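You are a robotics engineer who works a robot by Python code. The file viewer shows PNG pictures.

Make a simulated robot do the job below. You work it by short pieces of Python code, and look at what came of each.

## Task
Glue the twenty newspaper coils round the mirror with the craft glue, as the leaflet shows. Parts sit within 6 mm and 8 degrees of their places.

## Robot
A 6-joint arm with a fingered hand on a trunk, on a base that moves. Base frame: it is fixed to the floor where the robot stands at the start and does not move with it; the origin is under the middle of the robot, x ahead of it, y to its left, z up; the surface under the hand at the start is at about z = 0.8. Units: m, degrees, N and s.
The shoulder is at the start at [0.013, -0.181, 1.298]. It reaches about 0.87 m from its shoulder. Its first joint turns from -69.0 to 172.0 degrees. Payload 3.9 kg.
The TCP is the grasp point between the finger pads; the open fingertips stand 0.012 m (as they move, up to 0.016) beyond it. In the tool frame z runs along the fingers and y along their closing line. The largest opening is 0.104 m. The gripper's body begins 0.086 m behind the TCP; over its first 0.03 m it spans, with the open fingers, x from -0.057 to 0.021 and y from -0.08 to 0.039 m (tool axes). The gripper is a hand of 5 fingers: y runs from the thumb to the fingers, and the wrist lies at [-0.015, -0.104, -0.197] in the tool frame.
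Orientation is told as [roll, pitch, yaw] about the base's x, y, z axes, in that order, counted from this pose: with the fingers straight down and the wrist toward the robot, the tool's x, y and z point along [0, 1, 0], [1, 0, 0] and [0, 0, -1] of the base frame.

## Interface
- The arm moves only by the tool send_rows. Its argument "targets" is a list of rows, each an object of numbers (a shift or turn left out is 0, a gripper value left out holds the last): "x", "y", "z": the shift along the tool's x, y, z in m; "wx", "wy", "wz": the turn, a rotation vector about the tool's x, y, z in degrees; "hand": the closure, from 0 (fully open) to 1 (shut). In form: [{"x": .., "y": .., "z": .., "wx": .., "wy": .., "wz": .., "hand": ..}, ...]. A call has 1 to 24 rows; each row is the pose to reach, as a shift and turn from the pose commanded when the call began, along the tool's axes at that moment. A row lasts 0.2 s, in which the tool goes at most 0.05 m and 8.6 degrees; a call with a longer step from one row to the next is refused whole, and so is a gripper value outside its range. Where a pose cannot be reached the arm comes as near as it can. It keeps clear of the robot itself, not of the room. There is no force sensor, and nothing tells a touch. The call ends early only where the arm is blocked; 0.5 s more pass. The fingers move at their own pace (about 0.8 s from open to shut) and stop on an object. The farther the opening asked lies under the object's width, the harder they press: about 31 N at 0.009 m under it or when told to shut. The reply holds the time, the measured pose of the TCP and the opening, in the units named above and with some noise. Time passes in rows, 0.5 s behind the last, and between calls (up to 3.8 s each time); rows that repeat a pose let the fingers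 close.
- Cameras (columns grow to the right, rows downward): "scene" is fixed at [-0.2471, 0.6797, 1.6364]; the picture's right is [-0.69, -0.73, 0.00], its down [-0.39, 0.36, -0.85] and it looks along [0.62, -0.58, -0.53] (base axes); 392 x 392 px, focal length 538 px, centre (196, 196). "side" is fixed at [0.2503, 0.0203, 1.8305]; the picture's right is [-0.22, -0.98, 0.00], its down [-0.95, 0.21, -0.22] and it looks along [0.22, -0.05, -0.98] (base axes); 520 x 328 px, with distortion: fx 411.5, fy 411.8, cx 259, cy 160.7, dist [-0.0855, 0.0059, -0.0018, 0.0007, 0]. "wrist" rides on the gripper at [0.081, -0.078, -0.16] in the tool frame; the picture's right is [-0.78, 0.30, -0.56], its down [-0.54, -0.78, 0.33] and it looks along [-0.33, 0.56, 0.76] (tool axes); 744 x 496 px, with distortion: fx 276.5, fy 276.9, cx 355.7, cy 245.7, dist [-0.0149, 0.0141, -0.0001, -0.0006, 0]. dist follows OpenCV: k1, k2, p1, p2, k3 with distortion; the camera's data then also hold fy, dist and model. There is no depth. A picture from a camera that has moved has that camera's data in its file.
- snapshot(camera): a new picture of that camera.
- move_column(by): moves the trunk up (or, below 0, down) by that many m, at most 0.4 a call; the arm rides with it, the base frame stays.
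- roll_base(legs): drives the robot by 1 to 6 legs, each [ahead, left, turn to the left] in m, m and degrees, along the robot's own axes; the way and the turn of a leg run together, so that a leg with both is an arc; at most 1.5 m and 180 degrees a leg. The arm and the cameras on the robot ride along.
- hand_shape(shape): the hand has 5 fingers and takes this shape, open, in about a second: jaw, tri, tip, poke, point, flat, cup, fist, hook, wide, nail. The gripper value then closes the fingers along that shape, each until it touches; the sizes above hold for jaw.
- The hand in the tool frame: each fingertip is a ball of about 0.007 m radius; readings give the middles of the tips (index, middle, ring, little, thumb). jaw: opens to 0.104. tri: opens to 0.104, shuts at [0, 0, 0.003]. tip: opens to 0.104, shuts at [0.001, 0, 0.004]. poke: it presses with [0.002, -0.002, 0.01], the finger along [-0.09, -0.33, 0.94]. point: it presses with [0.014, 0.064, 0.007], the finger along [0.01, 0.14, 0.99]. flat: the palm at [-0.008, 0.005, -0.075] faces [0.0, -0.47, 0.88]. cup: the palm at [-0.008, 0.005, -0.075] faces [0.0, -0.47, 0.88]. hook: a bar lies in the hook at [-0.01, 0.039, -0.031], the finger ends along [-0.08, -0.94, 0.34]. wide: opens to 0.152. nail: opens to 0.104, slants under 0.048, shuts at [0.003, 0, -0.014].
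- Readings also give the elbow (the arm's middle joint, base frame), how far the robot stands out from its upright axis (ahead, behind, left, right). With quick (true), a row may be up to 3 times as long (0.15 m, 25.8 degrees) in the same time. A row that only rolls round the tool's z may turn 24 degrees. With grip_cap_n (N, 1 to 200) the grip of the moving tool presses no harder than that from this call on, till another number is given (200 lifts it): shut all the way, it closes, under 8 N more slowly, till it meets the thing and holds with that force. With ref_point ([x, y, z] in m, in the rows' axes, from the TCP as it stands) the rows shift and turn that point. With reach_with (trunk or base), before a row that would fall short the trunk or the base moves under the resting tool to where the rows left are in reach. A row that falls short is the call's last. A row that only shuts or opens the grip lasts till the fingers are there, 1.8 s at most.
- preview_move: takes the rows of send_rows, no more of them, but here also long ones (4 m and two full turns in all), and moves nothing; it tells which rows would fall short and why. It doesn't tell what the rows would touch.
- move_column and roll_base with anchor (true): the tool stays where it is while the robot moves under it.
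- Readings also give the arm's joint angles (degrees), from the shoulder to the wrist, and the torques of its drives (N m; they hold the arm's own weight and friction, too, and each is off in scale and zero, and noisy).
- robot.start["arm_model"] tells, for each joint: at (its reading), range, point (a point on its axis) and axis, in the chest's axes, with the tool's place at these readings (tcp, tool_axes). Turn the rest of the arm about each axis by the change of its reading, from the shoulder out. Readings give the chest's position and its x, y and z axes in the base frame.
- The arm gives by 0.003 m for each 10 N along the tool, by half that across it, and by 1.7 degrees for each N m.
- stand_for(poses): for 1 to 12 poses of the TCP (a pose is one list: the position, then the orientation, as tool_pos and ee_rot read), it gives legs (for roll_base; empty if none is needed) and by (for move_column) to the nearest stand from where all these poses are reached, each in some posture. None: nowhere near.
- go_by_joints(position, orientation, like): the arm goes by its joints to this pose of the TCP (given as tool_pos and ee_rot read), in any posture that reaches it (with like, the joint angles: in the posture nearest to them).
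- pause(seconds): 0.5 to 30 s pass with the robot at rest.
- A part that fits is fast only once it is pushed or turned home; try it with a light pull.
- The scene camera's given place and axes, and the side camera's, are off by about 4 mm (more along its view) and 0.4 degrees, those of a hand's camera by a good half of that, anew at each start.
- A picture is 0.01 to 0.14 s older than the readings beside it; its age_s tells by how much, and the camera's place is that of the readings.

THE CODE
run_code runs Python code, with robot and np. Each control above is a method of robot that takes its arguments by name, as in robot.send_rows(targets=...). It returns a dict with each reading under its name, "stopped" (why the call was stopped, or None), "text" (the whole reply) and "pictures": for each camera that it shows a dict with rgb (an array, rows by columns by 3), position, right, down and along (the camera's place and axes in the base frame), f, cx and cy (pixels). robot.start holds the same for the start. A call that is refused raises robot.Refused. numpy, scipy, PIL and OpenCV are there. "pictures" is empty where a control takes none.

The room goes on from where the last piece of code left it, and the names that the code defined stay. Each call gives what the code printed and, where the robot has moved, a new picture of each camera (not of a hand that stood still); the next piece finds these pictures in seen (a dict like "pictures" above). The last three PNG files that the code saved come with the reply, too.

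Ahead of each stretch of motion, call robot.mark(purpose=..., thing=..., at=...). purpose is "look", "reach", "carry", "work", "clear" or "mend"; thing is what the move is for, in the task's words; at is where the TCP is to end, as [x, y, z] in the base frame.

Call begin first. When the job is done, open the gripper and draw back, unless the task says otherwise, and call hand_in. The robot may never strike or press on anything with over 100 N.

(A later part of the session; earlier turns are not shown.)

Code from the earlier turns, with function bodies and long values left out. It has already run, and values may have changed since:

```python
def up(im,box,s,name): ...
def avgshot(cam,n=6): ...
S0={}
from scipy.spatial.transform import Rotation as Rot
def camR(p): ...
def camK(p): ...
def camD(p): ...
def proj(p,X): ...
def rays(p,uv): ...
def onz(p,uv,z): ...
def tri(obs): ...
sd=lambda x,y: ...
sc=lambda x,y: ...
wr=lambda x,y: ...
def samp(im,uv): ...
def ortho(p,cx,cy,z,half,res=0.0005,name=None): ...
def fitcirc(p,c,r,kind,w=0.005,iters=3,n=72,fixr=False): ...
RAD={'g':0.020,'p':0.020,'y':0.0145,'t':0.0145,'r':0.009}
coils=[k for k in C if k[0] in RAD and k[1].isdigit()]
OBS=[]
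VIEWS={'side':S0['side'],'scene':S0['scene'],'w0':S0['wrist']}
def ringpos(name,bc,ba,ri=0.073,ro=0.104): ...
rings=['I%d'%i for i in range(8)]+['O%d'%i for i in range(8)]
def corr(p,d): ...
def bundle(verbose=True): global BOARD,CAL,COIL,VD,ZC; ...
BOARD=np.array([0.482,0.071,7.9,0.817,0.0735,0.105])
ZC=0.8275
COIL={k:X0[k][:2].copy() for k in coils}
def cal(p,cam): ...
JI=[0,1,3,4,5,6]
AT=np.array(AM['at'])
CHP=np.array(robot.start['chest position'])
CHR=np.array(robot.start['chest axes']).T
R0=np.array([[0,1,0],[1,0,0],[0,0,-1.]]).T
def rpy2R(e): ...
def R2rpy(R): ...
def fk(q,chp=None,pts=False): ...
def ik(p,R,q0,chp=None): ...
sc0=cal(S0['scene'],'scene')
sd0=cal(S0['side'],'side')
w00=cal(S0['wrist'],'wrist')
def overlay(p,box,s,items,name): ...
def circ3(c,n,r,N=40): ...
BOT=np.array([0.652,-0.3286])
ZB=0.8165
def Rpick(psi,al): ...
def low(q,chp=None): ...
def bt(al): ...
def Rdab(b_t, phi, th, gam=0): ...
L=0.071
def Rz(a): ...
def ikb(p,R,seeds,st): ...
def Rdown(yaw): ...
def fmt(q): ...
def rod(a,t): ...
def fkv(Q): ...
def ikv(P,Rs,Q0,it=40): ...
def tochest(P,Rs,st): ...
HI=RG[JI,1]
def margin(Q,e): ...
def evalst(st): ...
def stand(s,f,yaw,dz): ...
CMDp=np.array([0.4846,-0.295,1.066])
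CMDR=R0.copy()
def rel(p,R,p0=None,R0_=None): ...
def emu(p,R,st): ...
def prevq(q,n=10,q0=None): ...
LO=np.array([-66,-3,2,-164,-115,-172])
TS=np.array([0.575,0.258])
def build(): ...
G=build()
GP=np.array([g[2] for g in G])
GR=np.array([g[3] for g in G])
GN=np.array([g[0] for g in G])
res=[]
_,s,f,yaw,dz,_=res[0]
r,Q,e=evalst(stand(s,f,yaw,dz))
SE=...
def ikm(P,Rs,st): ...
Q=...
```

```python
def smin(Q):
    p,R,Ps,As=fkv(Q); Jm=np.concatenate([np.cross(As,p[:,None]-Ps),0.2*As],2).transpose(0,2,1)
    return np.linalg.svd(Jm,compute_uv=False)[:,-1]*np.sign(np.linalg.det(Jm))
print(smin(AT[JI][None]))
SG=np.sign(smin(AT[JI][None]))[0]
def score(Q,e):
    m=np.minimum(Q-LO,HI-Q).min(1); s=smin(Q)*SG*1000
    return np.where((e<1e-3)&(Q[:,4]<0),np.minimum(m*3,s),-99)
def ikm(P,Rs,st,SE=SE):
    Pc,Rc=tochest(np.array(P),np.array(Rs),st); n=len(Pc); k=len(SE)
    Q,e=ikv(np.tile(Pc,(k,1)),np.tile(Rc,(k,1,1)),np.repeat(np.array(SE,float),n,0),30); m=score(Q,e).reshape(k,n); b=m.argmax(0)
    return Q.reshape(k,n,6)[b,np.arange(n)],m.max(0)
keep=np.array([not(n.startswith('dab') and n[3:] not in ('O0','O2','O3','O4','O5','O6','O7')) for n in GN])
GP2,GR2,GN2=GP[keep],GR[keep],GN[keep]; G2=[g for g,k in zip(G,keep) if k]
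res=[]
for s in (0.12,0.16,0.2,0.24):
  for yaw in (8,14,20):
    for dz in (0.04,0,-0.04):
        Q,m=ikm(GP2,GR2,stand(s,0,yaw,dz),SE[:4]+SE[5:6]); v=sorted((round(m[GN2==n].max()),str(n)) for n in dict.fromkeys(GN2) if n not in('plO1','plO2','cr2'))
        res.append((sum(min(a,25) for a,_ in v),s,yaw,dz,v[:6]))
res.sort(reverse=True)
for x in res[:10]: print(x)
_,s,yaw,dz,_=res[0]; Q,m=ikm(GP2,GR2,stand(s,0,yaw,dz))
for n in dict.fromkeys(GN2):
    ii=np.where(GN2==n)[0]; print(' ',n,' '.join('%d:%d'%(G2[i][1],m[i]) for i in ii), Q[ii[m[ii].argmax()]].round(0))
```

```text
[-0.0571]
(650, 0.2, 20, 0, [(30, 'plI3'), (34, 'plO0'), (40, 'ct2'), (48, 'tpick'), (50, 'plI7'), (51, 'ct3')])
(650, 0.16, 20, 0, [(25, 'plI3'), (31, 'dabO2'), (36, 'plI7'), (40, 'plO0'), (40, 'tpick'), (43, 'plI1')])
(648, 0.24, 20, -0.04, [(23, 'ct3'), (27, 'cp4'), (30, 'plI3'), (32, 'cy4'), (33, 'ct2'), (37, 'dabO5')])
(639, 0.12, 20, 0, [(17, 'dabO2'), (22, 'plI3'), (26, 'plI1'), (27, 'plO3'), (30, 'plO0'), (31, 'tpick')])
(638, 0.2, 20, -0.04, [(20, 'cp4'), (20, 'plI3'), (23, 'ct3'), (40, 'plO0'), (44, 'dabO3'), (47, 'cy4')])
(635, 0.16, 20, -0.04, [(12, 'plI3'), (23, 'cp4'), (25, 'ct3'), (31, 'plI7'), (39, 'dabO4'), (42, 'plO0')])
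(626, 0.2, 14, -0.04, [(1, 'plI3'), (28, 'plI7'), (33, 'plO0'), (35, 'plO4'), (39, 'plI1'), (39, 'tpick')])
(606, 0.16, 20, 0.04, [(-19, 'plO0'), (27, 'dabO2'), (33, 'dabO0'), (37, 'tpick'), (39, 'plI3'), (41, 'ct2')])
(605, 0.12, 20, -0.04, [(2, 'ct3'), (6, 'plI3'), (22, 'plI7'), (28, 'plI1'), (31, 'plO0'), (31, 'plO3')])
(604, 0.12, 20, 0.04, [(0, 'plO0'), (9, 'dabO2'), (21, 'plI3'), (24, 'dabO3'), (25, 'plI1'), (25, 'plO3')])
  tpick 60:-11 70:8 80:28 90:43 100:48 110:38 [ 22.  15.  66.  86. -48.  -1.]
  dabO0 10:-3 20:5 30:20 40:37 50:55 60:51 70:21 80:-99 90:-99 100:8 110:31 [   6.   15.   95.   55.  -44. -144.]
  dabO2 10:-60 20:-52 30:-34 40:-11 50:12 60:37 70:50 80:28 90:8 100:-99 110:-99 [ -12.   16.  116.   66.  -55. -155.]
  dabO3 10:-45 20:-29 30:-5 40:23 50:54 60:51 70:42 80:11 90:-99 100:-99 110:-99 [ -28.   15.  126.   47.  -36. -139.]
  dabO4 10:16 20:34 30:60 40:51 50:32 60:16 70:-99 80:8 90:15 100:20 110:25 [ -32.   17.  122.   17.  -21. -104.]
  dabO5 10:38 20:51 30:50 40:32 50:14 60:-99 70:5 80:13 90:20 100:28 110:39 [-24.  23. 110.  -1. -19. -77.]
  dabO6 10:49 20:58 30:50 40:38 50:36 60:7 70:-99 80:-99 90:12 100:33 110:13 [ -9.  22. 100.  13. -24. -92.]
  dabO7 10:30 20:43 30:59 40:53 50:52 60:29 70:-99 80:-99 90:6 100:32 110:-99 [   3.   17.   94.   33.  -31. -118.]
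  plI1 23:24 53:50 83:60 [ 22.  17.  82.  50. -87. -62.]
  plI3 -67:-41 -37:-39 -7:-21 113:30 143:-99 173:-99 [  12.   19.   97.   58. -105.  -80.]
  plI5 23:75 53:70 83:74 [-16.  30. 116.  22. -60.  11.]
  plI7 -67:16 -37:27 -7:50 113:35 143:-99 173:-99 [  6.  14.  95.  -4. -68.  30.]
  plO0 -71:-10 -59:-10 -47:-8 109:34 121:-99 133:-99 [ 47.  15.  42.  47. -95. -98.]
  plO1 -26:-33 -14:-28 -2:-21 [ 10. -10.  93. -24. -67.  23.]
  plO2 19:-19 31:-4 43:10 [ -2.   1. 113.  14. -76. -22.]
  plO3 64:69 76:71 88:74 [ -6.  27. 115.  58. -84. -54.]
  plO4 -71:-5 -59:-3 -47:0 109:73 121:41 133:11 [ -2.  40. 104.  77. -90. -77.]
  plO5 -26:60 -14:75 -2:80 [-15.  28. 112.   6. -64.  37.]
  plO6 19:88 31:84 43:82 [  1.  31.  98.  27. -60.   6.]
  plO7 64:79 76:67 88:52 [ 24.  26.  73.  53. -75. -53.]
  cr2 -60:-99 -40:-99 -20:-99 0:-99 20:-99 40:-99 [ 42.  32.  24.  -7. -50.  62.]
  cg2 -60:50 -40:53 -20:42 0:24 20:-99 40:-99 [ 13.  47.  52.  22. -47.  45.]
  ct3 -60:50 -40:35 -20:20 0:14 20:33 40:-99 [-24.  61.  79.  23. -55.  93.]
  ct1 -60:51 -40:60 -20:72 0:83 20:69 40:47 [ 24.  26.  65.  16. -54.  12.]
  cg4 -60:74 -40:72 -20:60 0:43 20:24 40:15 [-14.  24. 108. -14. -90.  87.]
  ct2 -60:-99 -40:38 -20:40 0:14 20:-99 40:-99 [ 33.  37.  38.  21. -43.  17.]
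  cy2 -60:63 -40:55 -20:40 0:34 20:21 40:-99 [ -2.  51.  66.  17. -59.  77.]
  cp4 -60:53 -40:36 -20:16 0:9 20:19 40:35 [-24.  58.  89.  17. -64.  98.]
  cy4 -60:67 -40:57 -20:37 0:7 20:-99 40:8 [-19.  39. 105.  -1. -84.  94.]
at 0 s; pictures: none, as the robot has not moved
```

```python
robot.mark(purpose="reach",thing="craft glue",at=[0.652,-0.329,0.868])
o=robot.hand_shape(shape='tri'); print(o['text'])
LOG=[o]
for c in ['scene','side','wrist']: S0[c+'_tri'],_=avgshot(c,4)
up(S0['scene_tri']['rgb'],(245,70,325,155),12,'a.png'); up(S0['wrist_tri']['rgb'],(280,160,600,430),4,'b.png');
```

```text
time_s: 0.9
tool_pos: [0.4847, -0.2942, 1.0657]
ee_rot: [0.1, 0.0, -0.1]
opening: 0.102
shape: tri
fingertips: [[0.0084, 0.0578, 0.0028], [-0.0091, 0.0585, 0.0042], [-0.0254, -0.0077, -0.05], [-0.0361, -0.0089, -0.055], [0.0003, -0.0588, 0.0019]]
joint angles: [26.4, 18.5, 0.0, 120.7, 19.1, -108.1, 9.8]
joint torques: [16.32, 6.16, -0.13, 5.63, -0.7, 0.58, 0.01]
elbow: [0.1768, -0.2848, 1.0276]
trunk travel left (down, up): [-0.4, 0.057]
robot x, y, heading: [0.0001, -0.001, -0.0]
stands out: [0.561, 0.284, 0.284, 0.357]
chest position: [-0.026, -0.0039, 1.296]
chest axes: [[0.9999, 0.0, -0.0106], [0.0, 1.0, 0.0027], [0.0106, -0.0027, 0.9999]]
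at 1 s; pictures: scene, wrist, side, a.png, b.png
```

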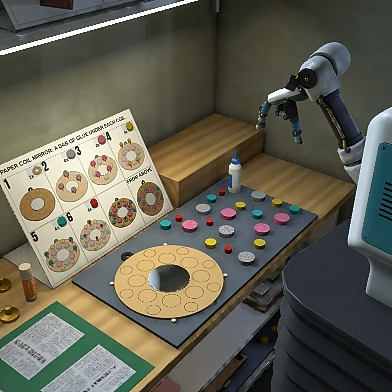

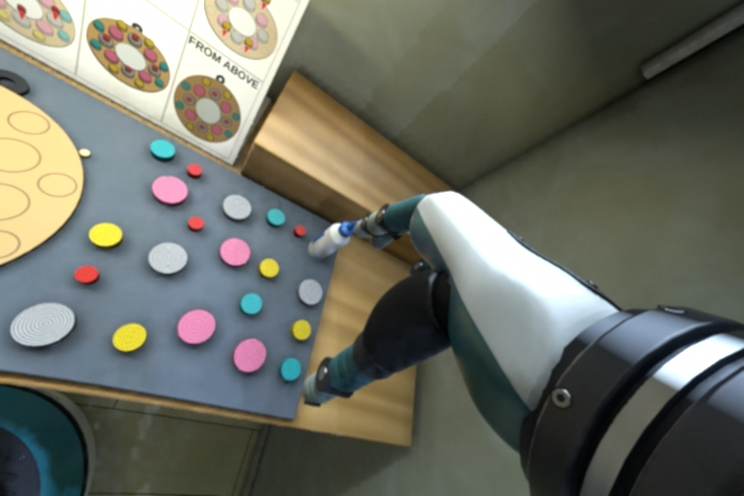

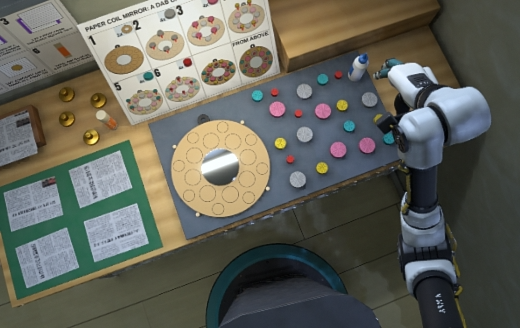

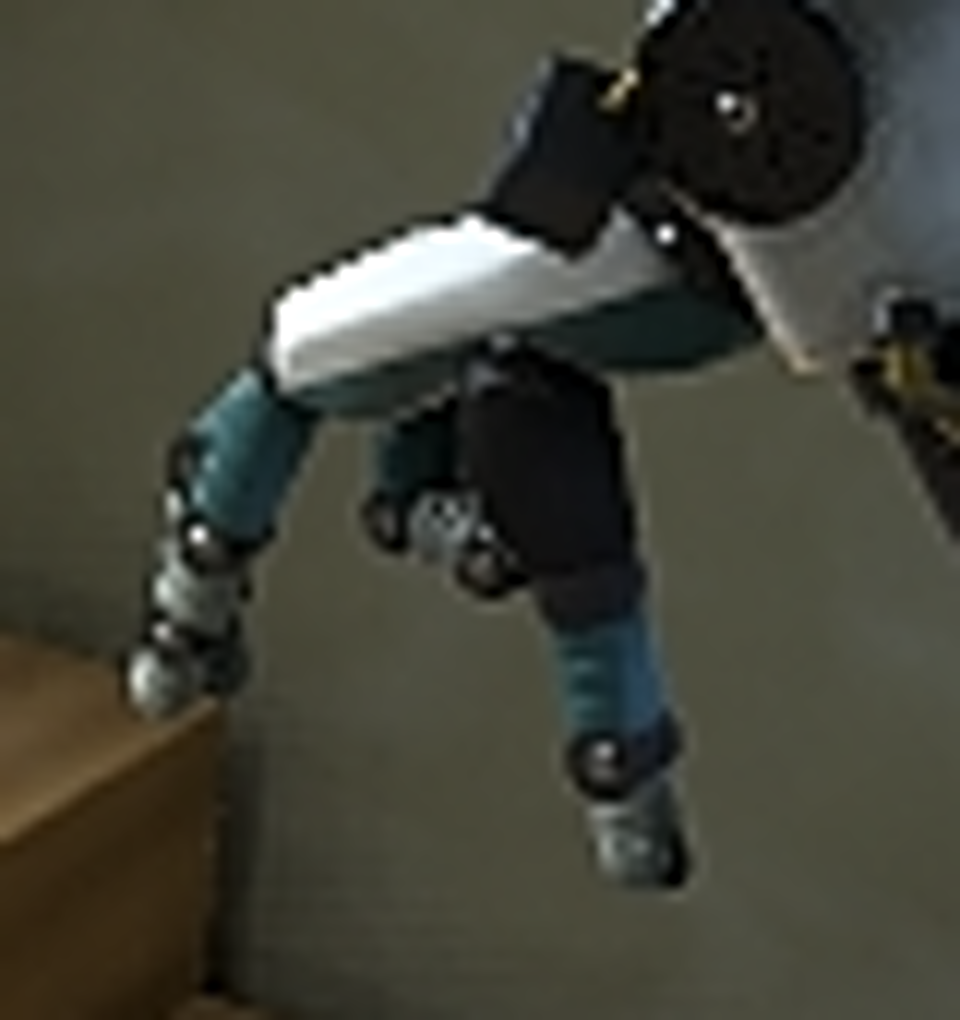

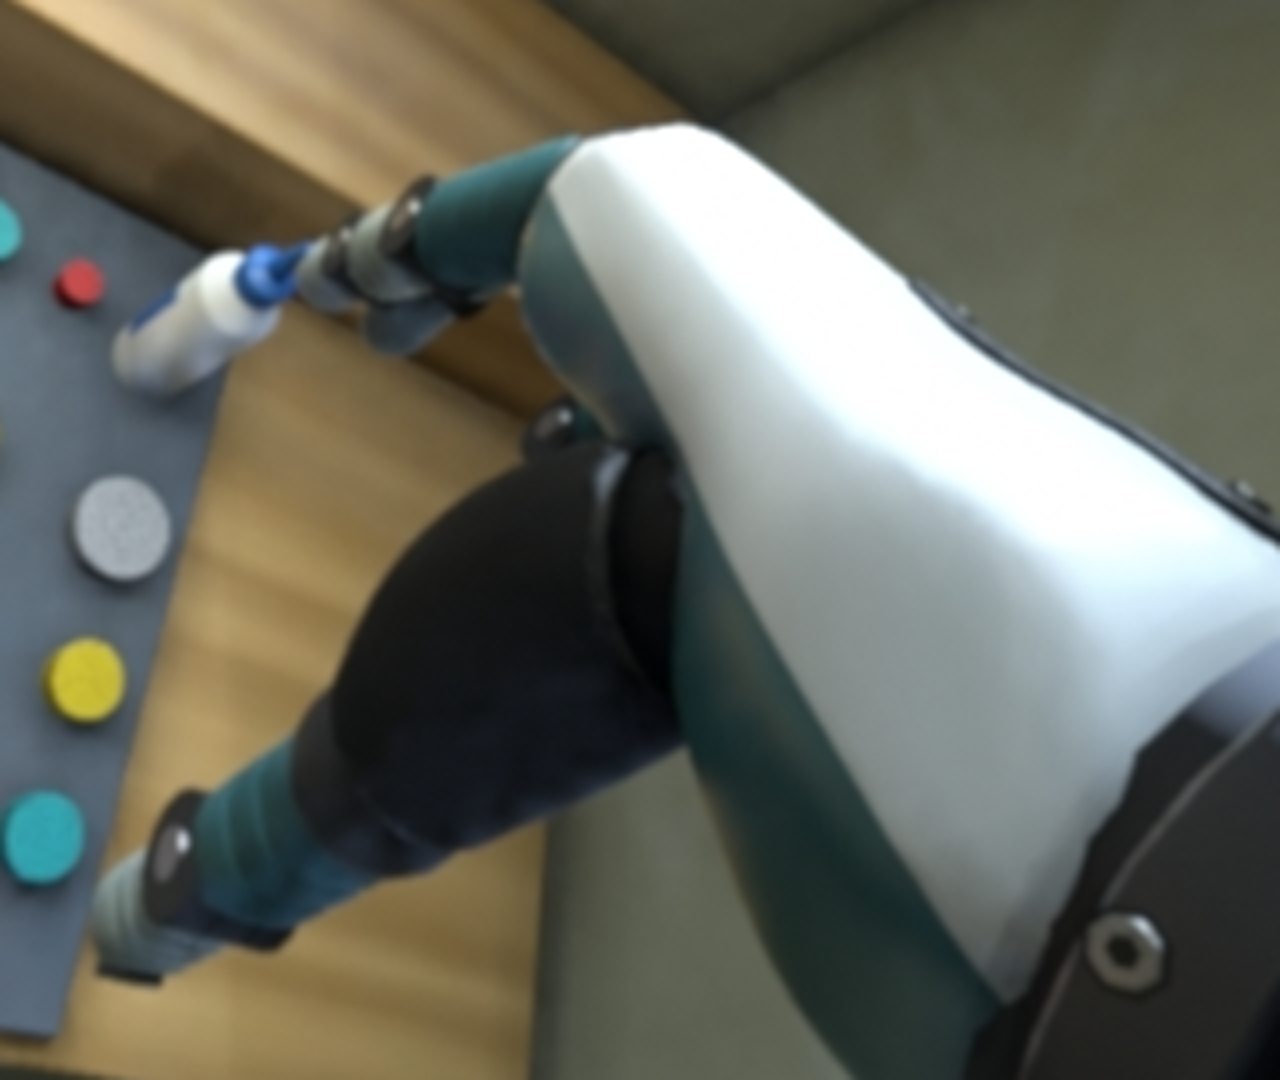

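```python
from scipy.spatial.transform import Slerp
from scipy.interpolate import CubicSpline, PchipInterpolator
ST={'r':LOG[-1]}
CMDp=np.array([0.4847,-0.2946,1.0658]); CMDR=rpy2R([0.05,0,-0.05])
def chest():
    r=ST['r']; R=np.array(r['chest axes']).T; u,s,vt=np.linalg.svd(R); return np.array(r['chest position']),u@vt
def qnow(): return np.array(ST['r']['joint angles'])[JI]
def fkw(Q,ch=None):
    cp,cR=ch or chest(); p,R,Ps,As=fkv(np.atleast_2d(Q)); return p@cR.T+cp,cR@R,Ps@cR.T+cp,As@cR.T
def ikw(p,R,seed,ch=None,it=60):
    cp,cR=ch or chest(); Q,e=ikv(((np.array(p)-cp)@cR)[None],(cR.T@R)[None],np.array(seed,float)[None],it); return Q[0],e[0]
def ikbest(p,R,ch=None,seeds=None):
    cp,cR=ch or chest(); S_=np.array(seeds or SE+[[20,35,60,100,-30,0]],float); n=len(S_)
    Q,e=ikv(np.tile((np.array(p)-cp)@cR,(n,1)),np.tile(cR.T@R,(n,1,1)),S_,50); m=score(Q,e); return Q[m.argmax()],m.max()
def track(P,Rs,q0=None,ch=None):
    q=qnow() if q0 is None else q0; out=[];E=[]
    for p,R in zip(P,Rs): q,e=ikw(p,R,q,ch,15); out.append(q);E.append(e)
    return np.array(out),np.array(E)
# ---- clearance model
POS={k:np.r_[COIL[k],ZC] for k in coils}   # top centres
BPOS={'p':np.r_[BOT,0.809],'held':None}
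def handsph(op):
    y=op/2+0.007; S=[]
    for x in (0.0085,-0.009):
        S+=[(x,y,0.006,.0075),(x,y+.004+.15*(.059-y),-.012,.009),(x,y+.33*(.059-y),-.035,.011),(x,.045,-.058,.012)]
    S+=[(0,-y,0.005,.0075),(0,-y+.0,-.014,.01),(0,-.5*y-.022,-.04,.012),(0,-.25*y-.028,-.068,.018),(0,-.04,-.095,.02)]
    for x in (-.041,-.017,.007):
        S+=[(x,.025-.08*t,-.075-.052*t,.017) for t in (0,.33,.66,1)]
    S+=[(-.03,.018,-.045,.013),(-.045,.012,-.052,.012),(-.03,-.006,-.048,.009),(-.015,-.071,-.153,.042),(.085,-.085,-.168,.022)]
    return np.array(S)
def sdf(X,skip=()):
    D={}
    def cyl(c,r,z1):
        a=np.linalg.norm(X[:,:2]-c[:2],axis=1)-r; b=X[:,2]-z1
        return np.where((a>0)&(b>0),np.hypot(a,b),np.maximum(a,b))
    a=np.radians(8.25); u=X[:,0]*np.cos(a)+X[:,1]*np.sin(a); v=-X[:,0]*np.sin(a)+X[:,1]*np.cos(a)
    def box(*d): d=np.stack(d); return np.where(d.max(0)>0,np.linalg.norm(np.maximum(d,0),axis=0),d.max(0))
    D['table']=box(0.335-u,X[:,2]-0.809); D['board']=cyl(BOARD,.125,ZB)
    D['box']=box(0.668-u,v+0.25,X[:,2]-.889)
    D['card']=box((0.676-u)*.9+(X[:,2]-.805)*.435,-0.237-v,v-.185,X[:,2]-1.085); D['wall']=v+0.68
    D['stick']=cyl(np.array([.655,.328]),.014,.905); D['weight']=cyl(np.array([.635,.388]),.022,.835)
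    for k,c in POS.items(): D[k]=cyl(c,RAD[k[0]],c[2])
    if BPOS['held'] is None: b=BPOS['p']; D['bottle']=np.minimum(cyl(b,.0185,b[2]+.088),np.minimum(cyl(b,.012,b[2]+.108),cyl(b,.005,b[2]+.13)))
    return {k:v for k,v in D.items() if k not in skip}
RAD.update(y=.014,t=.014)
BSH=[(0.001,.002),(.012,.004),(.03,.011),(.052,.0185),(.07,.0185),(.09,.0185),(.112,.0185)]
def clearance(P,Rs,Q,ops,skip=(),ch=None,top=4):
    _,_,Ps,As=fkw(Q,ch); best={}
    for i,(p,R) in enumerate(zip(P,Rs)):
        H=handsph(ops[i] if np.ndim(ops) else ops); X=[p+H[:,:3]@R.T]; r=[H[:,3]]; nm=['h%d'%j for j in range(len(H))]
        W=Ps[i,4]; a5=As[i,4]; a4=As[i,3]
        X.append(np.array([W+a5*.005,W-a5*.06,W-a5*.062-a4*.06,W-a5*.062-a4*.14,W-a5*.062-a4*.22,Ps[i,2]])); r.append([.05,.048,.04,.04,.05,.065]); nm+=['wrist','wrist2','fore','fore','fore','elbow']
        if BPOS['held'] is not None:
            tip,b=BPOS['held']; X.append(np.array([p+R@(tip-b*s) for s,_ in BSH])); r.append([q for _,q in BSH]); nm+=['b%d'%j for j in range(len(BSH))]
        X=np.concatenate(X); r=np.concatenate(r)
        for k,d in sdf(X,skip).items():
            d=d-r; j=d.argmin()
            if k not in best or d[j]<best[k][0]: best[k]=(round(float(d[j])*1000,1),k,nm[j],i)
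            best[k]=best[k] if best[k][0]<=d[j]*1000 else (round(float(d[j])*1000,1),k,nm[j],i)
    return sorted(best.values())[:top]
def clearance(P,Rs,Q,ops,skip=(),ch=None,top=4):
    _,_,Ps,As=fkw(Q,ch); best={}
    for i,(p,R) in enumerate(zip(P,Rs)):
        H=handsph(ops[i] if np.ndim(ops) else ops); X=[p+H[:,:3]@R.T]; r=[H[:,3]]; nm=['h%d'%j for j in range(len(H))]; nm[-1]='cam'
        W=Ps[i,4]; a5=As[i,4]; a4=As[i,3]
        X.append(np.array([W+a5*.005,W-a5*.06,W-a5*.062-a4*.06,W-a5*.062-a4*.14,W-a5*.062-a4*.22,Ps[i,2]])); r.append([.05,.048,.04,.04,.05,.065]); nm+=['wrist','wrist2','fore','fore','fore','elbow']
        if BPOS['held'] is not None:
            tip,b=BPOS['held']; X.append(np.array([p+R@(tip-b*s) for s,_ in BSH])); r.append([q for _,q in BSH]); nm+=['b%d'%j for j in range(len(BSH))]
        X=np.concatenate(X); r=np.concatenate(r)
        for k,d in sdf(X,skip).items():
            d=(d-r)*1000; j=d.argmin()
            if k not in best or d[j]<best[k][0]: best[k]=(round(float(d[j]),1),k,nm[j],i)
    return sorted(best.values())[:top]
# ---- dense paths -> rows
def smooth(t): return t*t*(3-2*t)
def seg(p0,R0_,p1,R1,n=40):
    t=np.linspace(0,1,n); w=Rot.from_matrix(R1@R0_.T).as_rotvec()
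    return np.array(p0)+(np.array(p1)-p0)*t[:,None],Rot.from_rotvec(w*t[:,None]).as_matrix()@R0_
def jseg(p0,R0_,qs,p1,R1,n=120,ch=None,lift=0):
    qs=np.array(qs,float); t=np.linspace(0,1,n); k=np.linspace(0,1,len(qs))
    Q=CubicSpline(k,qs,bc_type='natural')(t) if len(qs)>2 else qs[0]+(qs[1]-qs[0])*t[:,None]
    P,Rs,_,_=fkw(Q,ch); P=P+(p0-P[0])*(1-t)[:,None]+(p1-P[-1])*t[:,None]; P[:,2]+=lift*np.sin(np.pi*t)
    w0=Rot.from_matrix(R0_@Rs[0].T).as_rotvec(); w1=Rot.from_matrix(R1@Rs[-1].T).as_rotvec()
    return P,Rot.from_rotvec(w0*(1-t)[:,None]+w1*t[:,None]).as_matrix()@Rs
def cat(*ss): return np.concatenate([s[0] for s in ss]),np.concatenate([s[1] for s in ss])
def torows(path,v=0.04,w=8.2,v0=0.008,v1=0.006,acc=0.014,wacc=4.0,n=None):
    P,Rs=path; dl=np.linalg.norm(np.diff(P,axis=0),axis=1); da=np.degrees(Rot.from_matrix(Rs[1:]@Rs[:-1].transpose(0,2,1)).magnitude())
    sl=np.r_[0,np.cumsum(dl)]; sa=np.r_[0,np.cumsum(da)]; ml=(sl[1:]+sl[:-1])/2; ma=(sa[1:]+sa[:-1])/2
    vv=np.minimum(v,np.minimum(np.sqrt(v0**2+2*acc*ml),np.sqrt(v1**2+2*acc*(sl[-1]-ml))))
    ww=np.minimum(w,np.sqrt(9+2*wacc*np.minimum(ma,sa[-1]-ma)))
    T=np.r_[0,np.cumsum(np.maximum(np.maximum(dl/vv,da/ww),1e-9))]; n=n or int(np.ceil(T[-1])); tt=np.linspace(0,T[-1],n+1)[1:]; tt[-1]=T[-1]
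    return np.stack([np.interp(tt,T,P[:,i]) for i in range(3)],1),Slerp(T,Rot.from_matrix(Rs))(tt).as_matrix()
def report(P,Rs,ops,skip=(),q0=None,ch=None,full=False):
    Q,E=track(P,Rs,q0,ch); dq=np.abs(np.diff(np.r_[[qnow() if q0 is None else q0],Q],axis=0)).max(0)
    print('rows',len(P),'ikerr %.4f'%E.max(),'qend',Q[-1].round(0),'j1min %.0f'%Q[:,1].min(),'margin %.0f'%np.minimum(Q-LO,HI-Q)[:,[0,2,3,4,5]].min(),'smin %.0f'%(smin(Q)*SG*1000).min(),'dq',dq.round(0))
    print('  clear',clearance(P,Rs,Q,ops,skip,ch))
    if full: print(np.c_[P,Q.round(0)])
    return Q
def send(P,Rs,hands=None,quiet=False,**kw):
    global CMDp,CMDR
    i=0
    while i<len(P):
        m=len(P)-i; m=m if m<=24 else int(np.ceil(m/np.ceil(m/24)))
        rows=[rel(p,R) for p,R in zip(P[i:i+m],Rs[i:i+m])]
        if hands is not None:
            for r_,h in zip(rows,np.broadcast_to(hands,len(P))[i:i+m]): r_['hand']=float(h)
        o=robot.send_rows(targets=rows,**kw); ST['r']=o; LOG.append(o); i+=m
        CMDp=np.array(P[i-1]); CMDR=np.array(Rs[i-1])
        e=(np.array(o['tool_pos'])-CMDp)*1000; er=np.degrees(Rot.from_matrix(rpy2R(o['ee_rot'])@CMDR.T).as_rotvec())
        if not quiet: print('t',o['time_s'],'pos',o['tool_pos'],'err',e.round(1),er.round(1),'open',o['opening'],'q',qnow().round(0),'chest z',o['chest position'][2])
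        if o['stopped'] or np.linalg.norm(e)>6:
            print('STOP',o['stopped'],o['text']); raise RuntimeError('stopped')
    return o
AL=18; PSI0=50; ZG=0.866
Rg=Rpick(PSI0,AL); pg=np.r_[BOT,ZG]-Rg[:,2]*0.004
qg,m=ikbest(pg,Rg); print(qg,m)
ppre=pg-Rg[:,2]*0.05+[0,0,0.012]; qpre,e=ikw(ppre,Rg,qg); print(qpre,e,smin(qpre[None]))
for psi in (50,55,60):
    R_=Rpick(psi,AL); q,m=ikbest(pg,R_); q2,e=ikw(pg-R_[:,2]*.05+[0,0,.012],R_,q); print(psi,q.round(0),m,q2.round(0),smin(q2[None]))
PR=torows(jseg(CMDp,CMDR,[qnow(),qpre],ppre,Rg)); Q=report(*PR,0.08,full=True)
```

```text
[ 26.1167  23.6374  54.9922  92.6314 -25.6306   2.9881] 24.411818570837177
[ 18.5498  29.7864  67.0178  88.686  -25.5716  15.1435] 1.4432571046813642e-16 [-0.0282]
50 [ 26.  24.  55.  93. -26.   3.] 24.411818570837177 [ 19.  30.  67.  89. -26.  15.] [-0.0282]
55 [ 31.  25.  46. 101. -34.  -8.] 25.02361558460579 [ 24.  31.  58.  99. -33.   3.] [-0.0323]
60 [ 41.  26.  28. 108. -44. -21.] 8.753457516293755 [ 31.  32.  46. 105. -43.  -7.] [-0.0299]
rows 13 ikerr 0.0000 qend [ 19.  30.  67.  89. -26.  15.] j1min 20 margin 11 smin 28 dq [1. 1. 6. 8. 9. 1.]
  clear [(-6.9, 'bottle', 'h4', 9), (47.0, 'table', 'h26', 12), (59.2, 'box', 'h4', 10), (61.7, 'g2', 'h26', 11)]
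[[   0.4955   -0.2892    1.0569   26.       20.      118.       23.     -104.       10.    ]
 [   0.5151   -0.278     1.039    25.       20.      114.       28.      -98.       11.    ]
 [   0.5375   -0.2638    1.0159   25.       22.      108.       36.      -88.       11.    ]
 [   0.555    -0.2535    0.9964   24.       23.      102.       43.      -80.       11.    ]
 [   0.5693   -0.2484    0.9807   23.       24.       97.       50.      -72.       12.    ]
 [   0.5815   -0.249     0.9676   22.       25.       92.       56.      -65.       12.    ]
 [   0.5923   -0.2554    0.9563   22.       26.       88.       62.      -58.       13.    ]
 [   0.6018   -0.2673    0.9457   21.       26.       83.       67.      -51.       13.    ]
 [   0.6096   -0.2844    0.9351   20.       27.       79.       73.      -45.       14.    ]
 [   0.6155   -0.306     0.9238   20.       28.       75.       78.      -39.       14.    ]
 [   0.6189   -0.3316    0.9116   19.       29.       72.       83.      -33.       15.    ]
 [   0.6195   -0.3557    0.9003   19.       29.       68.       87.      -28.       15.    ]
 [   0.619    -0.3679    0.8947   19.       30.       67.       89.      -26.       15.    ]]
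at 1 s; pictures: none, as the robot has not moved
```

```python
def bez(ps,R0_,R1,a=0.0,b=1.0,n=120,Rmid=None):
    from math import comb
    ps=np.array(ps,float); t=np.linspace(0,1,n); k=len(ps)-1
    P=sum(comb(k,i)*((1-t)**(k-i)*t**i)[:,None]*ps[i] for i in range(k+1))
    s=np.r_[0,np.cumsum(np.linalg.norm(np.diff(P,axis=0),axis=1))]; s=s/s[-1] if s[-1]>1e-9 else t
    u=np.clip((s-a)/(b-a),0,1)
    if Rmid is None: Rs=Slerp([0,1],Rot.from_matrix([R0_,R1]))(u).as_matrix()
    else: Rs=Slerp([0,.5,1],Rot.from_matrix([R0_,Rmid,R1]))(u).as_matrix()
    return P,Rs
PSI0=53; Rg=Rpick(PSI0,AL); pg=np.r_[BOT,ZG]-Rg[:,2]*0.004; ppre=pg-Rg[:,2]*0.05+[0,0,0.006]
PR=torows(bez([CMDp,[0.55,-0.37,0.98],ppre-Rg[:,2]*0.05+[0,0,.01],ppre],CMDR,Rg,0,0.95)); Q=report(*PR,0.08,full=True)
print(robot.preview_move(targets=[rel(p,R) for p,R in zip(*PR)])['text'])
```

```text
rows 12 ikerr 0.0000 qend [ 22.  31.  60.  98. -30.   5.] j1min 25 margin 14 smin 30 dq [ 4.  7.  9. 11. 12.  9.]
  clear [(37.7, 'bottle', 'h0', 11), (41.0, 'table', 'h26', 11), (56.0, 'g2', 'h8', 11), (60.1, 'box', 'h0', 11)]
[[   0.4916   -0.3026    1.0567   24.       25.      120.       26.     -101.       17.    ]
 [   0.5029   -0.3153    1.0416   19.       32.      117.       34.      -90.       25.    ]
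 [   0.5147   -0.3281    1.0258   16.       37.      114.       40.      -78.       30.    ]
 [   0.5265   -0.3404    1.0097   13.       40.      109.       45.      -68.       34.    ]
 [   0.5385   -0.3521    0.9932   11.       42.      104.       50.      -59.       36.    ]
 [   0.5507   -0.3629    0.9764   10.       41.       99.       55.      -51.       35.    ]
 [   0.5634   -0.3725    0.9591   11.       40.       92.       61.      -44.       33.    ]
 [   0.5766   -0.3801    0.9412   12.       39.       85.       69.      -38.       29.    ]
 [   0.5906   -0.3843    0.9229   15.       36.       77.       78.      -34.       22.    ]
 [   0.605    -0.3827    0.9054   18.       34.       68.       90.      -31.       13.    ]
 [   0.6142   -0.3771    0.8954   20.       32.       63.       97.      -30.        7.    ]
 [   0.6211   -0.3696    0.8887   22.       31.       60.       98.      -30.        5.    ]]
every row is in reach
fingertips at the last pose, as now bent (base frame): [[0.67, -0.399, 0.896], [0.669, -0.403, 0.88], [0.581, -0.407, 0.881], [0.575, -0.413, 0.873], [0.575, -0.331, 0.889]]
at 1 s; pictures: scene, wrist, side
```

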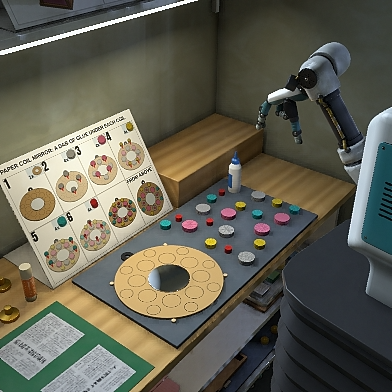

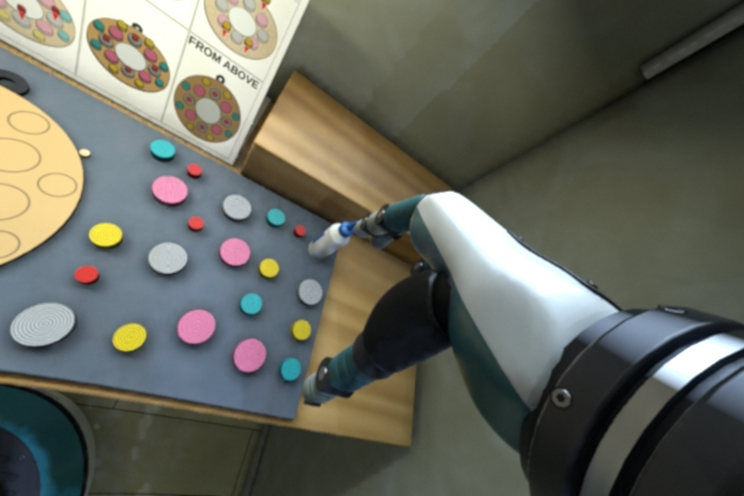

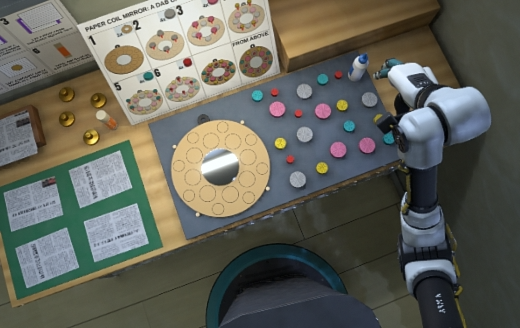

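```python
robot.mark(purpose="reach",thing="craft glue",at=pg.round(3).tolist())
o=send(*PR,hands=np.linspace(0,0.35,len(PR[0]))); print(o['text'])
def addview(name,items,n=3,minin=0.6,verbose=True):
    p,_=avgshot('wrist',n); VIEWS[name]=p; pc=cal(p,'wrist'); out=[]
    for k in items:
        if k in coils: c=POS[k]; r=RAD[k[0]]; kind='top'
        else: c=np.r_[ringpos(k,BOARD[:2],BOARD[2],BOARD[4],BOARD[5]),BOARD[3]]; r=0.0204 if k[0]=='I' else 0.0144; kind='ring'
        if (c-pc['position'])@pc['along']<0.05: continue
        uv=proj(pc,c)[0]
        if not(5<uv[0]<739 and 5<uv[1]<491): continue
        f=fitcirc(pc,c,r,kind,w=0.006)
        if f and f['inl']>=minin and abs(f['r']-r)<0.0012:
            OBS.append((name,k,f['uv'],0.3)); out.append((k,((f['c']-c)[:2]*1e3).round(1).tolist(),round(float(f['r'])*1e3,1),round(f['inl'],2)))
    if verbose: print(name,out)
    return p
p=addview('w1',coils+rings); bundle()
up(p['rgb'],(0,0,744,496),2,'a.png');
```

```text
t 4.6 pos [0.6202, -0.368, 0.891] err [-0.9  1.6  2.3] [-0.1  0.3  0. ] open 0.0667 q [ 21.  30.  63.  94. -30.   9.] chest z 1.297
time_s: 4.6
tool_pos: [0.6202, -0.368, 0.891]
ee_rot: [71.7, 0.2, -37.0]
opening: 0.0667
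shape: tri
fingertips: [[0.0082, 0.0414, 0.0044], [-0.0093, 0.041, 0.004], [-0.0249, -0.007, -0.0552], [-0.0373, -0.0079, -0.0622], [0.0, -0.041, 0.0027]]
joint angles: [20.8, 30.5, 0.0, 63.3, 93.8, -29.7, 9.0]
joint torques: [15.91, 12.44, -0.12, 8.16, 0.06, 0.42, -0.02]
elbow: [0.14, -0.3471, 1.0421]
joints allow a turn about the tool's z of: [0.0, 0.0]
trunk travel left (down, up): [-0.4, 0.057]
robot x, y, heading: [0.0001, -0.001, -0.0]
stands out: [0.667, 0.284, 0.284, 0.511]
chest position: [-0.0265, -0.0038, 1.297]
chest axes: [[0.9999, 0.0001, -0.0106], [0.0, 1.0, 0.0034], [0.0106, -0.0034, 0.9999]]
w1 [('t1', [0.0, 1.6], 14.4, 0.76), ('r1', [0.0, 1.1], 9.4, 0.92), ('g1', [-0.1, 0.7], 20.4, 1.0), ('t2', [0.1, -0.0], 14.4, 0.96), ('r2', [0.3, 0.1], 9.1, 0.79), ('y1', [-0.2, 0.1], 14.2, 1.0), ('g2', [0.0, -0.6], 20.2, 0.86)]
CAL {'side': array([-0.6816,  0.2485,  0.7944,  0.1061, -0.1312, -0.0704]), 'scene': array([-0.3282, -0.3412,  2.1867, -0.1362,  0.1611, -0.1038]), 'wrist': array([ 0.3769,  1.4058,  0.5073,  0.1129,  0.0279, -0.0986])}
BOARD [0.4813 0.0715 8.1149 0.8167 0.0735 0.1053] +- [0.0021 0.0012 0.1206 0.0015 0.0002 0.0003] ZC 0.8236861482780986 0.001504362055105107
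side 34 rms 0.07 
scene 36 rms 0.08 
w0 23 rms 0.04 [ 0.02    0.0781 -0.1082 -0.0025 -0.0158 -0.0177]
w1 7 rms 0.04 [-0.0014 -0.0087  0.1172  0.0248  0.0213 -0.0018]
at 5 s; pictures: scene, wrist, side, a.png
```

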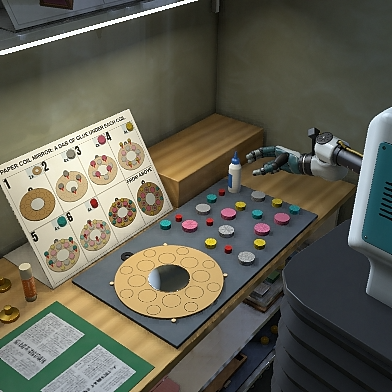

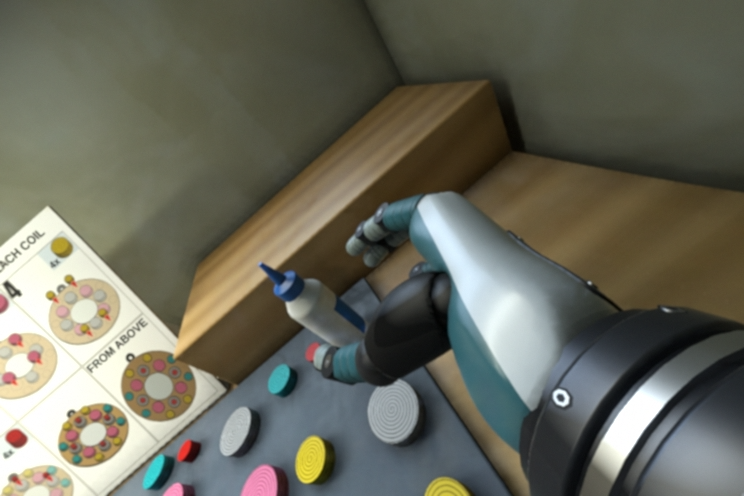

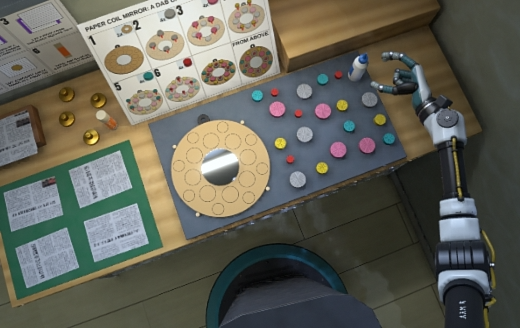

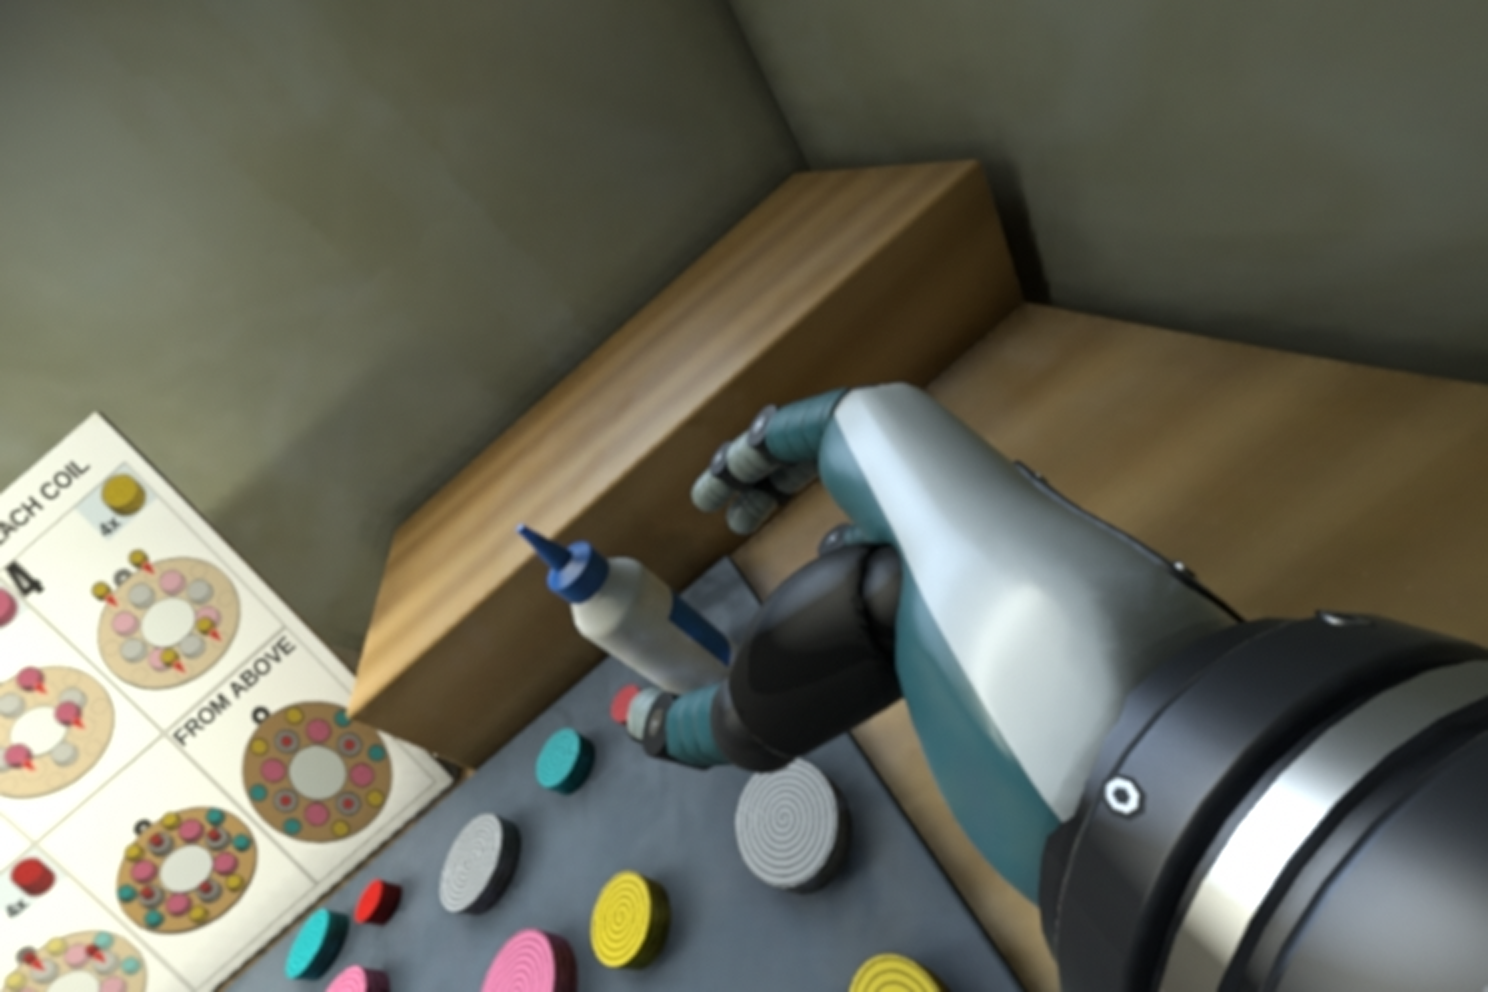

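```python
def upd():
    global sd0,sc0,w00
    sd0=cal(S0['side'],'side'); sc0=cal(S0['scene'],'scene'); w00=cal(S0['wrist'],'wrist')
upd(); w1=cal(VIEWS['w1'],'wrist')
X,e=tri([(w1,np.array([522,527])/2),(sd0,sd(1133,66)),(sc0,sc(830,56)),(w00,wr(1073,367)+[.5,0])]); print(X,e)
PROF=[(0,.018),(.078,.018),(.094,.0105),(.105,.0105),(.105,.005),(.13,.0018)]
def botitems(base,b=(0,0,1),col=(255,0,0)):
    b=np.array(b,float); return [(circ3(base+b*h,b,r),col) for h,r in PROF]
base=np.r_[X[:2],X[2]-.13]
overlay(w1,(240,240,400,380),8,botitems(base),'a.png')
sdn=cal(avgshot('side',4)[0],'side'); overlay(sc0,(215,140,255,200),16,botitems(base),'b.png');
r=ST['r']; print('cam in tool',rpy2R(r['ee_rot']).T@(np.array(VIEWS['w1']['position'])-r['tool_pos']))
print('cam in tool',rpy2R(LOG[0]['ee_rot']).T@(np.array(S0['wrist_tri']['position'])-LOG[0]['tool_pos']))
print('cam in tool',rpy2R(robot.start['ee_rot']).T@(np.array(S0['wrist']['position'])-robot.start['tool_pos']))
```

```text
[ 0.652  -0.3296  0.9368] [array([-0.6, -1. ]), array([ 0.1, -0.2]), array([0.1, 0.2]), array([-0.4,  0.1])]
cam in tool [ 0.0797 -0.0776 -0.1597]
cam in tool [ 0.0816 -0.0773 -0.1601]
cam in tool [ 0.0816 -0.0768 -0.1573]
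at 5 s; pictures: a.png, b.png
```

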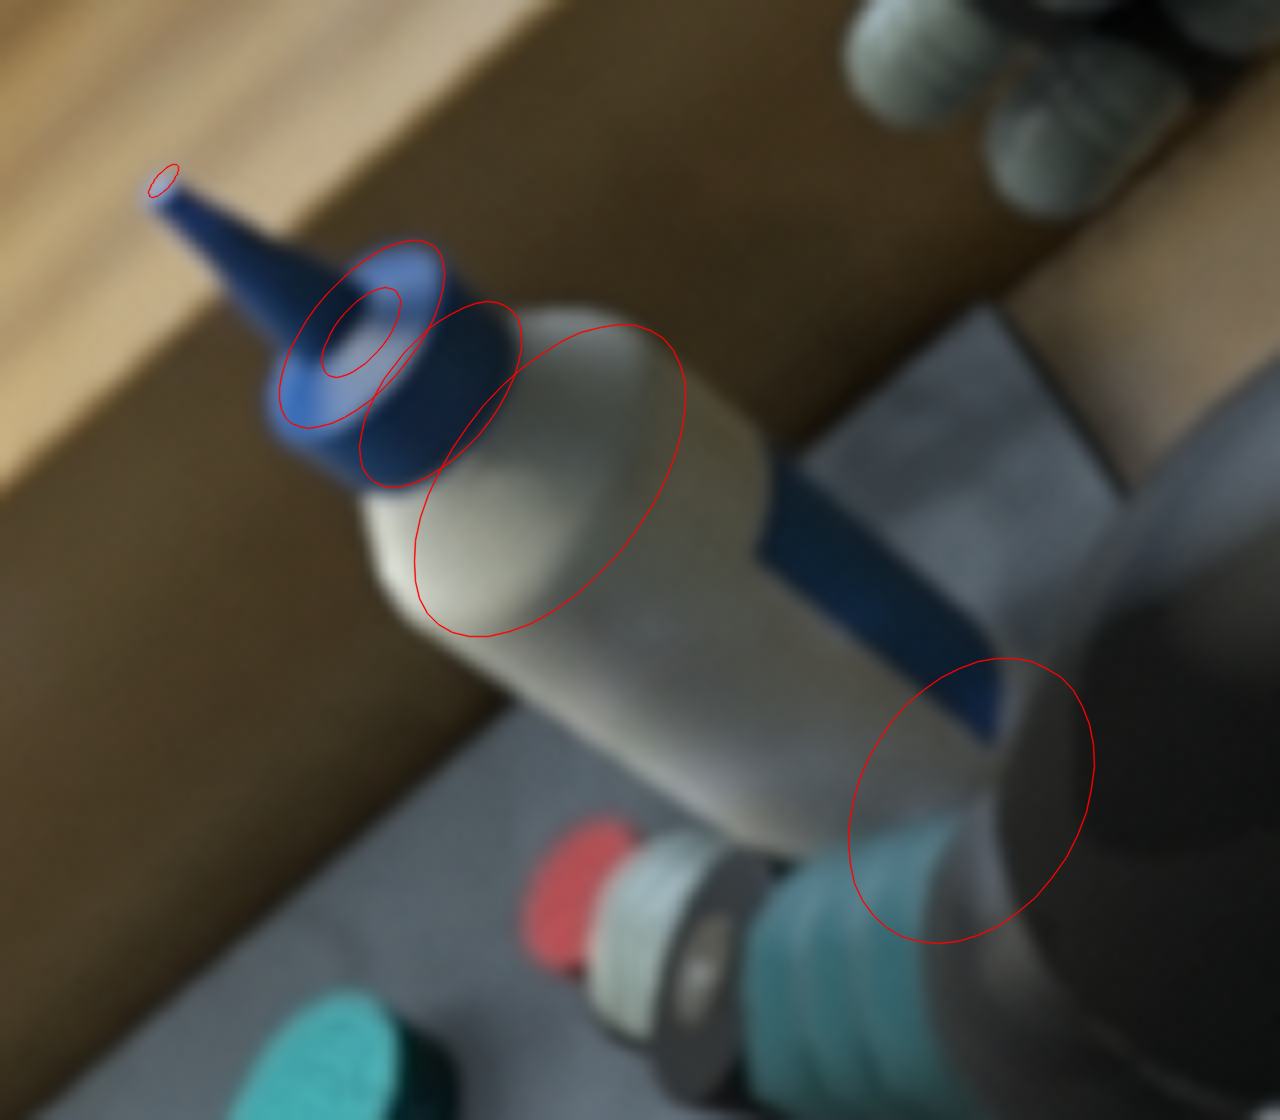

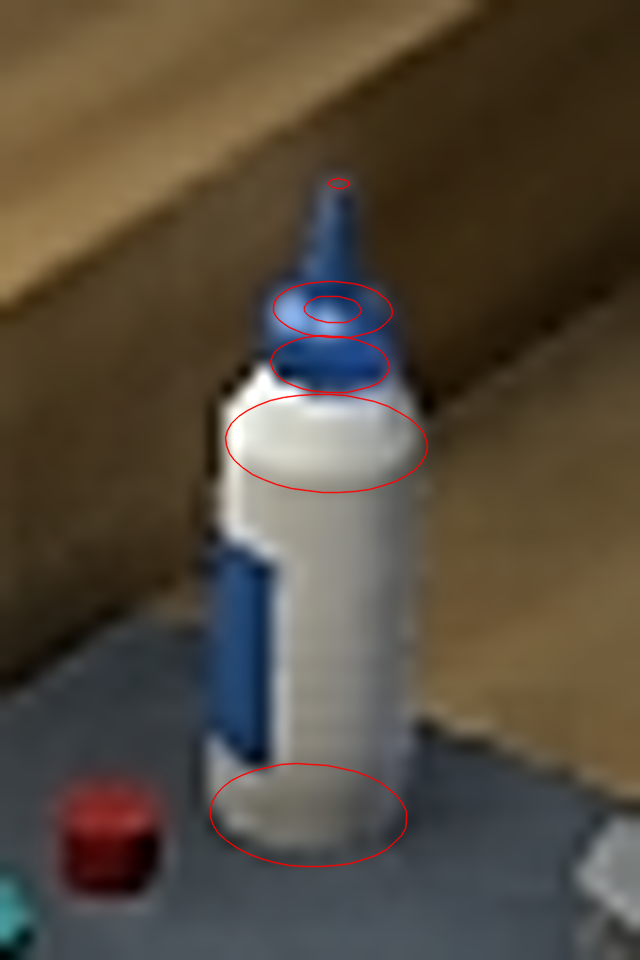

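```python
print(S0['wrist']['position'],S0['wrist_tri']['position'])
MR=np.mean([rpy2R(r['ee_rot']).T@camR(p) for r,p in ((robot.start,S0['wrist']),(LOG[0],S0['wrist_tri']),(LOG[1],VIEWS['w1']))],0); u,s,vt=np.linalg.svd(MR); MR=u@vt
MP=np.array([0.081,-0.0776,-0.1596])
def toolpose(p):
    R=camR(p)@MR.T; return np.array(p['position'])-R@MP,R
pt,Rt=toolpose(VIEWS['w1']); print('tool from camera',pt,(pt-CMDp)*1e3)
ZM=0.811; BOT=np.array([0.6518,-0.3292]); BPOS['p']=np.r_[BOT,ZM]
pg=np.r_[BOT,ZG]-Rg[:,2]*0.0015-np.clip((pt-CMDp),-.002,.002)*0.6
PR=torows(seg(CMDp,CMDR,pg,Rg),v=0.018,v1=0.004,acc=0.006); report(*PR,0.066)
P_=np.r_[PR[0],[pg]]; R_=np.r_[PR[1],[Rg]]
o=send(P_,R_,hands=[0.35]*len(PR[0])+[1.0],grip_cap_n=8); print(o['fingertips'])
p,_=avgshot('wrist',3); up(p['rgb'],(240,200,480,420),5,'a.png'); PG=p; print(toolpose(p)[0])
```

```text
[ 0.4079 -0.2135  1.2234] [ 0.4075 -0.2127  1.2259]
tool from camera [ 0.6199 -0.3685  0.8898] [-1.2133  1.1175  1.069 ]
rows 5 ikerr 0.0000 qend [ 30.  25.  48. 100. -31.  -6.] j1min 25 margin 46 smin 24 dq [3. 2. 5. 4. 1. 6.]
  clear [(13.1, 'bottle', 'h8', 4), (18.1, 'table', 'h26', 4), (29.0, 'box', 'h0', 4), (31.6, 'g2', 'h27', 4)]
t 8.3 pos [0.6509, -0.3292, 0.8669] err [-0.8  1.8  1.1] [-0.1  0.3  0. ] open 0.0306 q [ 28.  24.  52.  95. -29.  -0.] chest z 1.297
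[[0.0088, 0.021, 0.0045], [-0.0071, 0.0227, 0.0034], [-0.0251, -0.0078, -0.0605], [-0.0361, -0.0082, -0.0673], [-0.0001, -0.0243, 0.0026]]
[ 0.6515 -0.3303  0.8668]
at 8 s; pictures: scene, wrist, side, a.png
```

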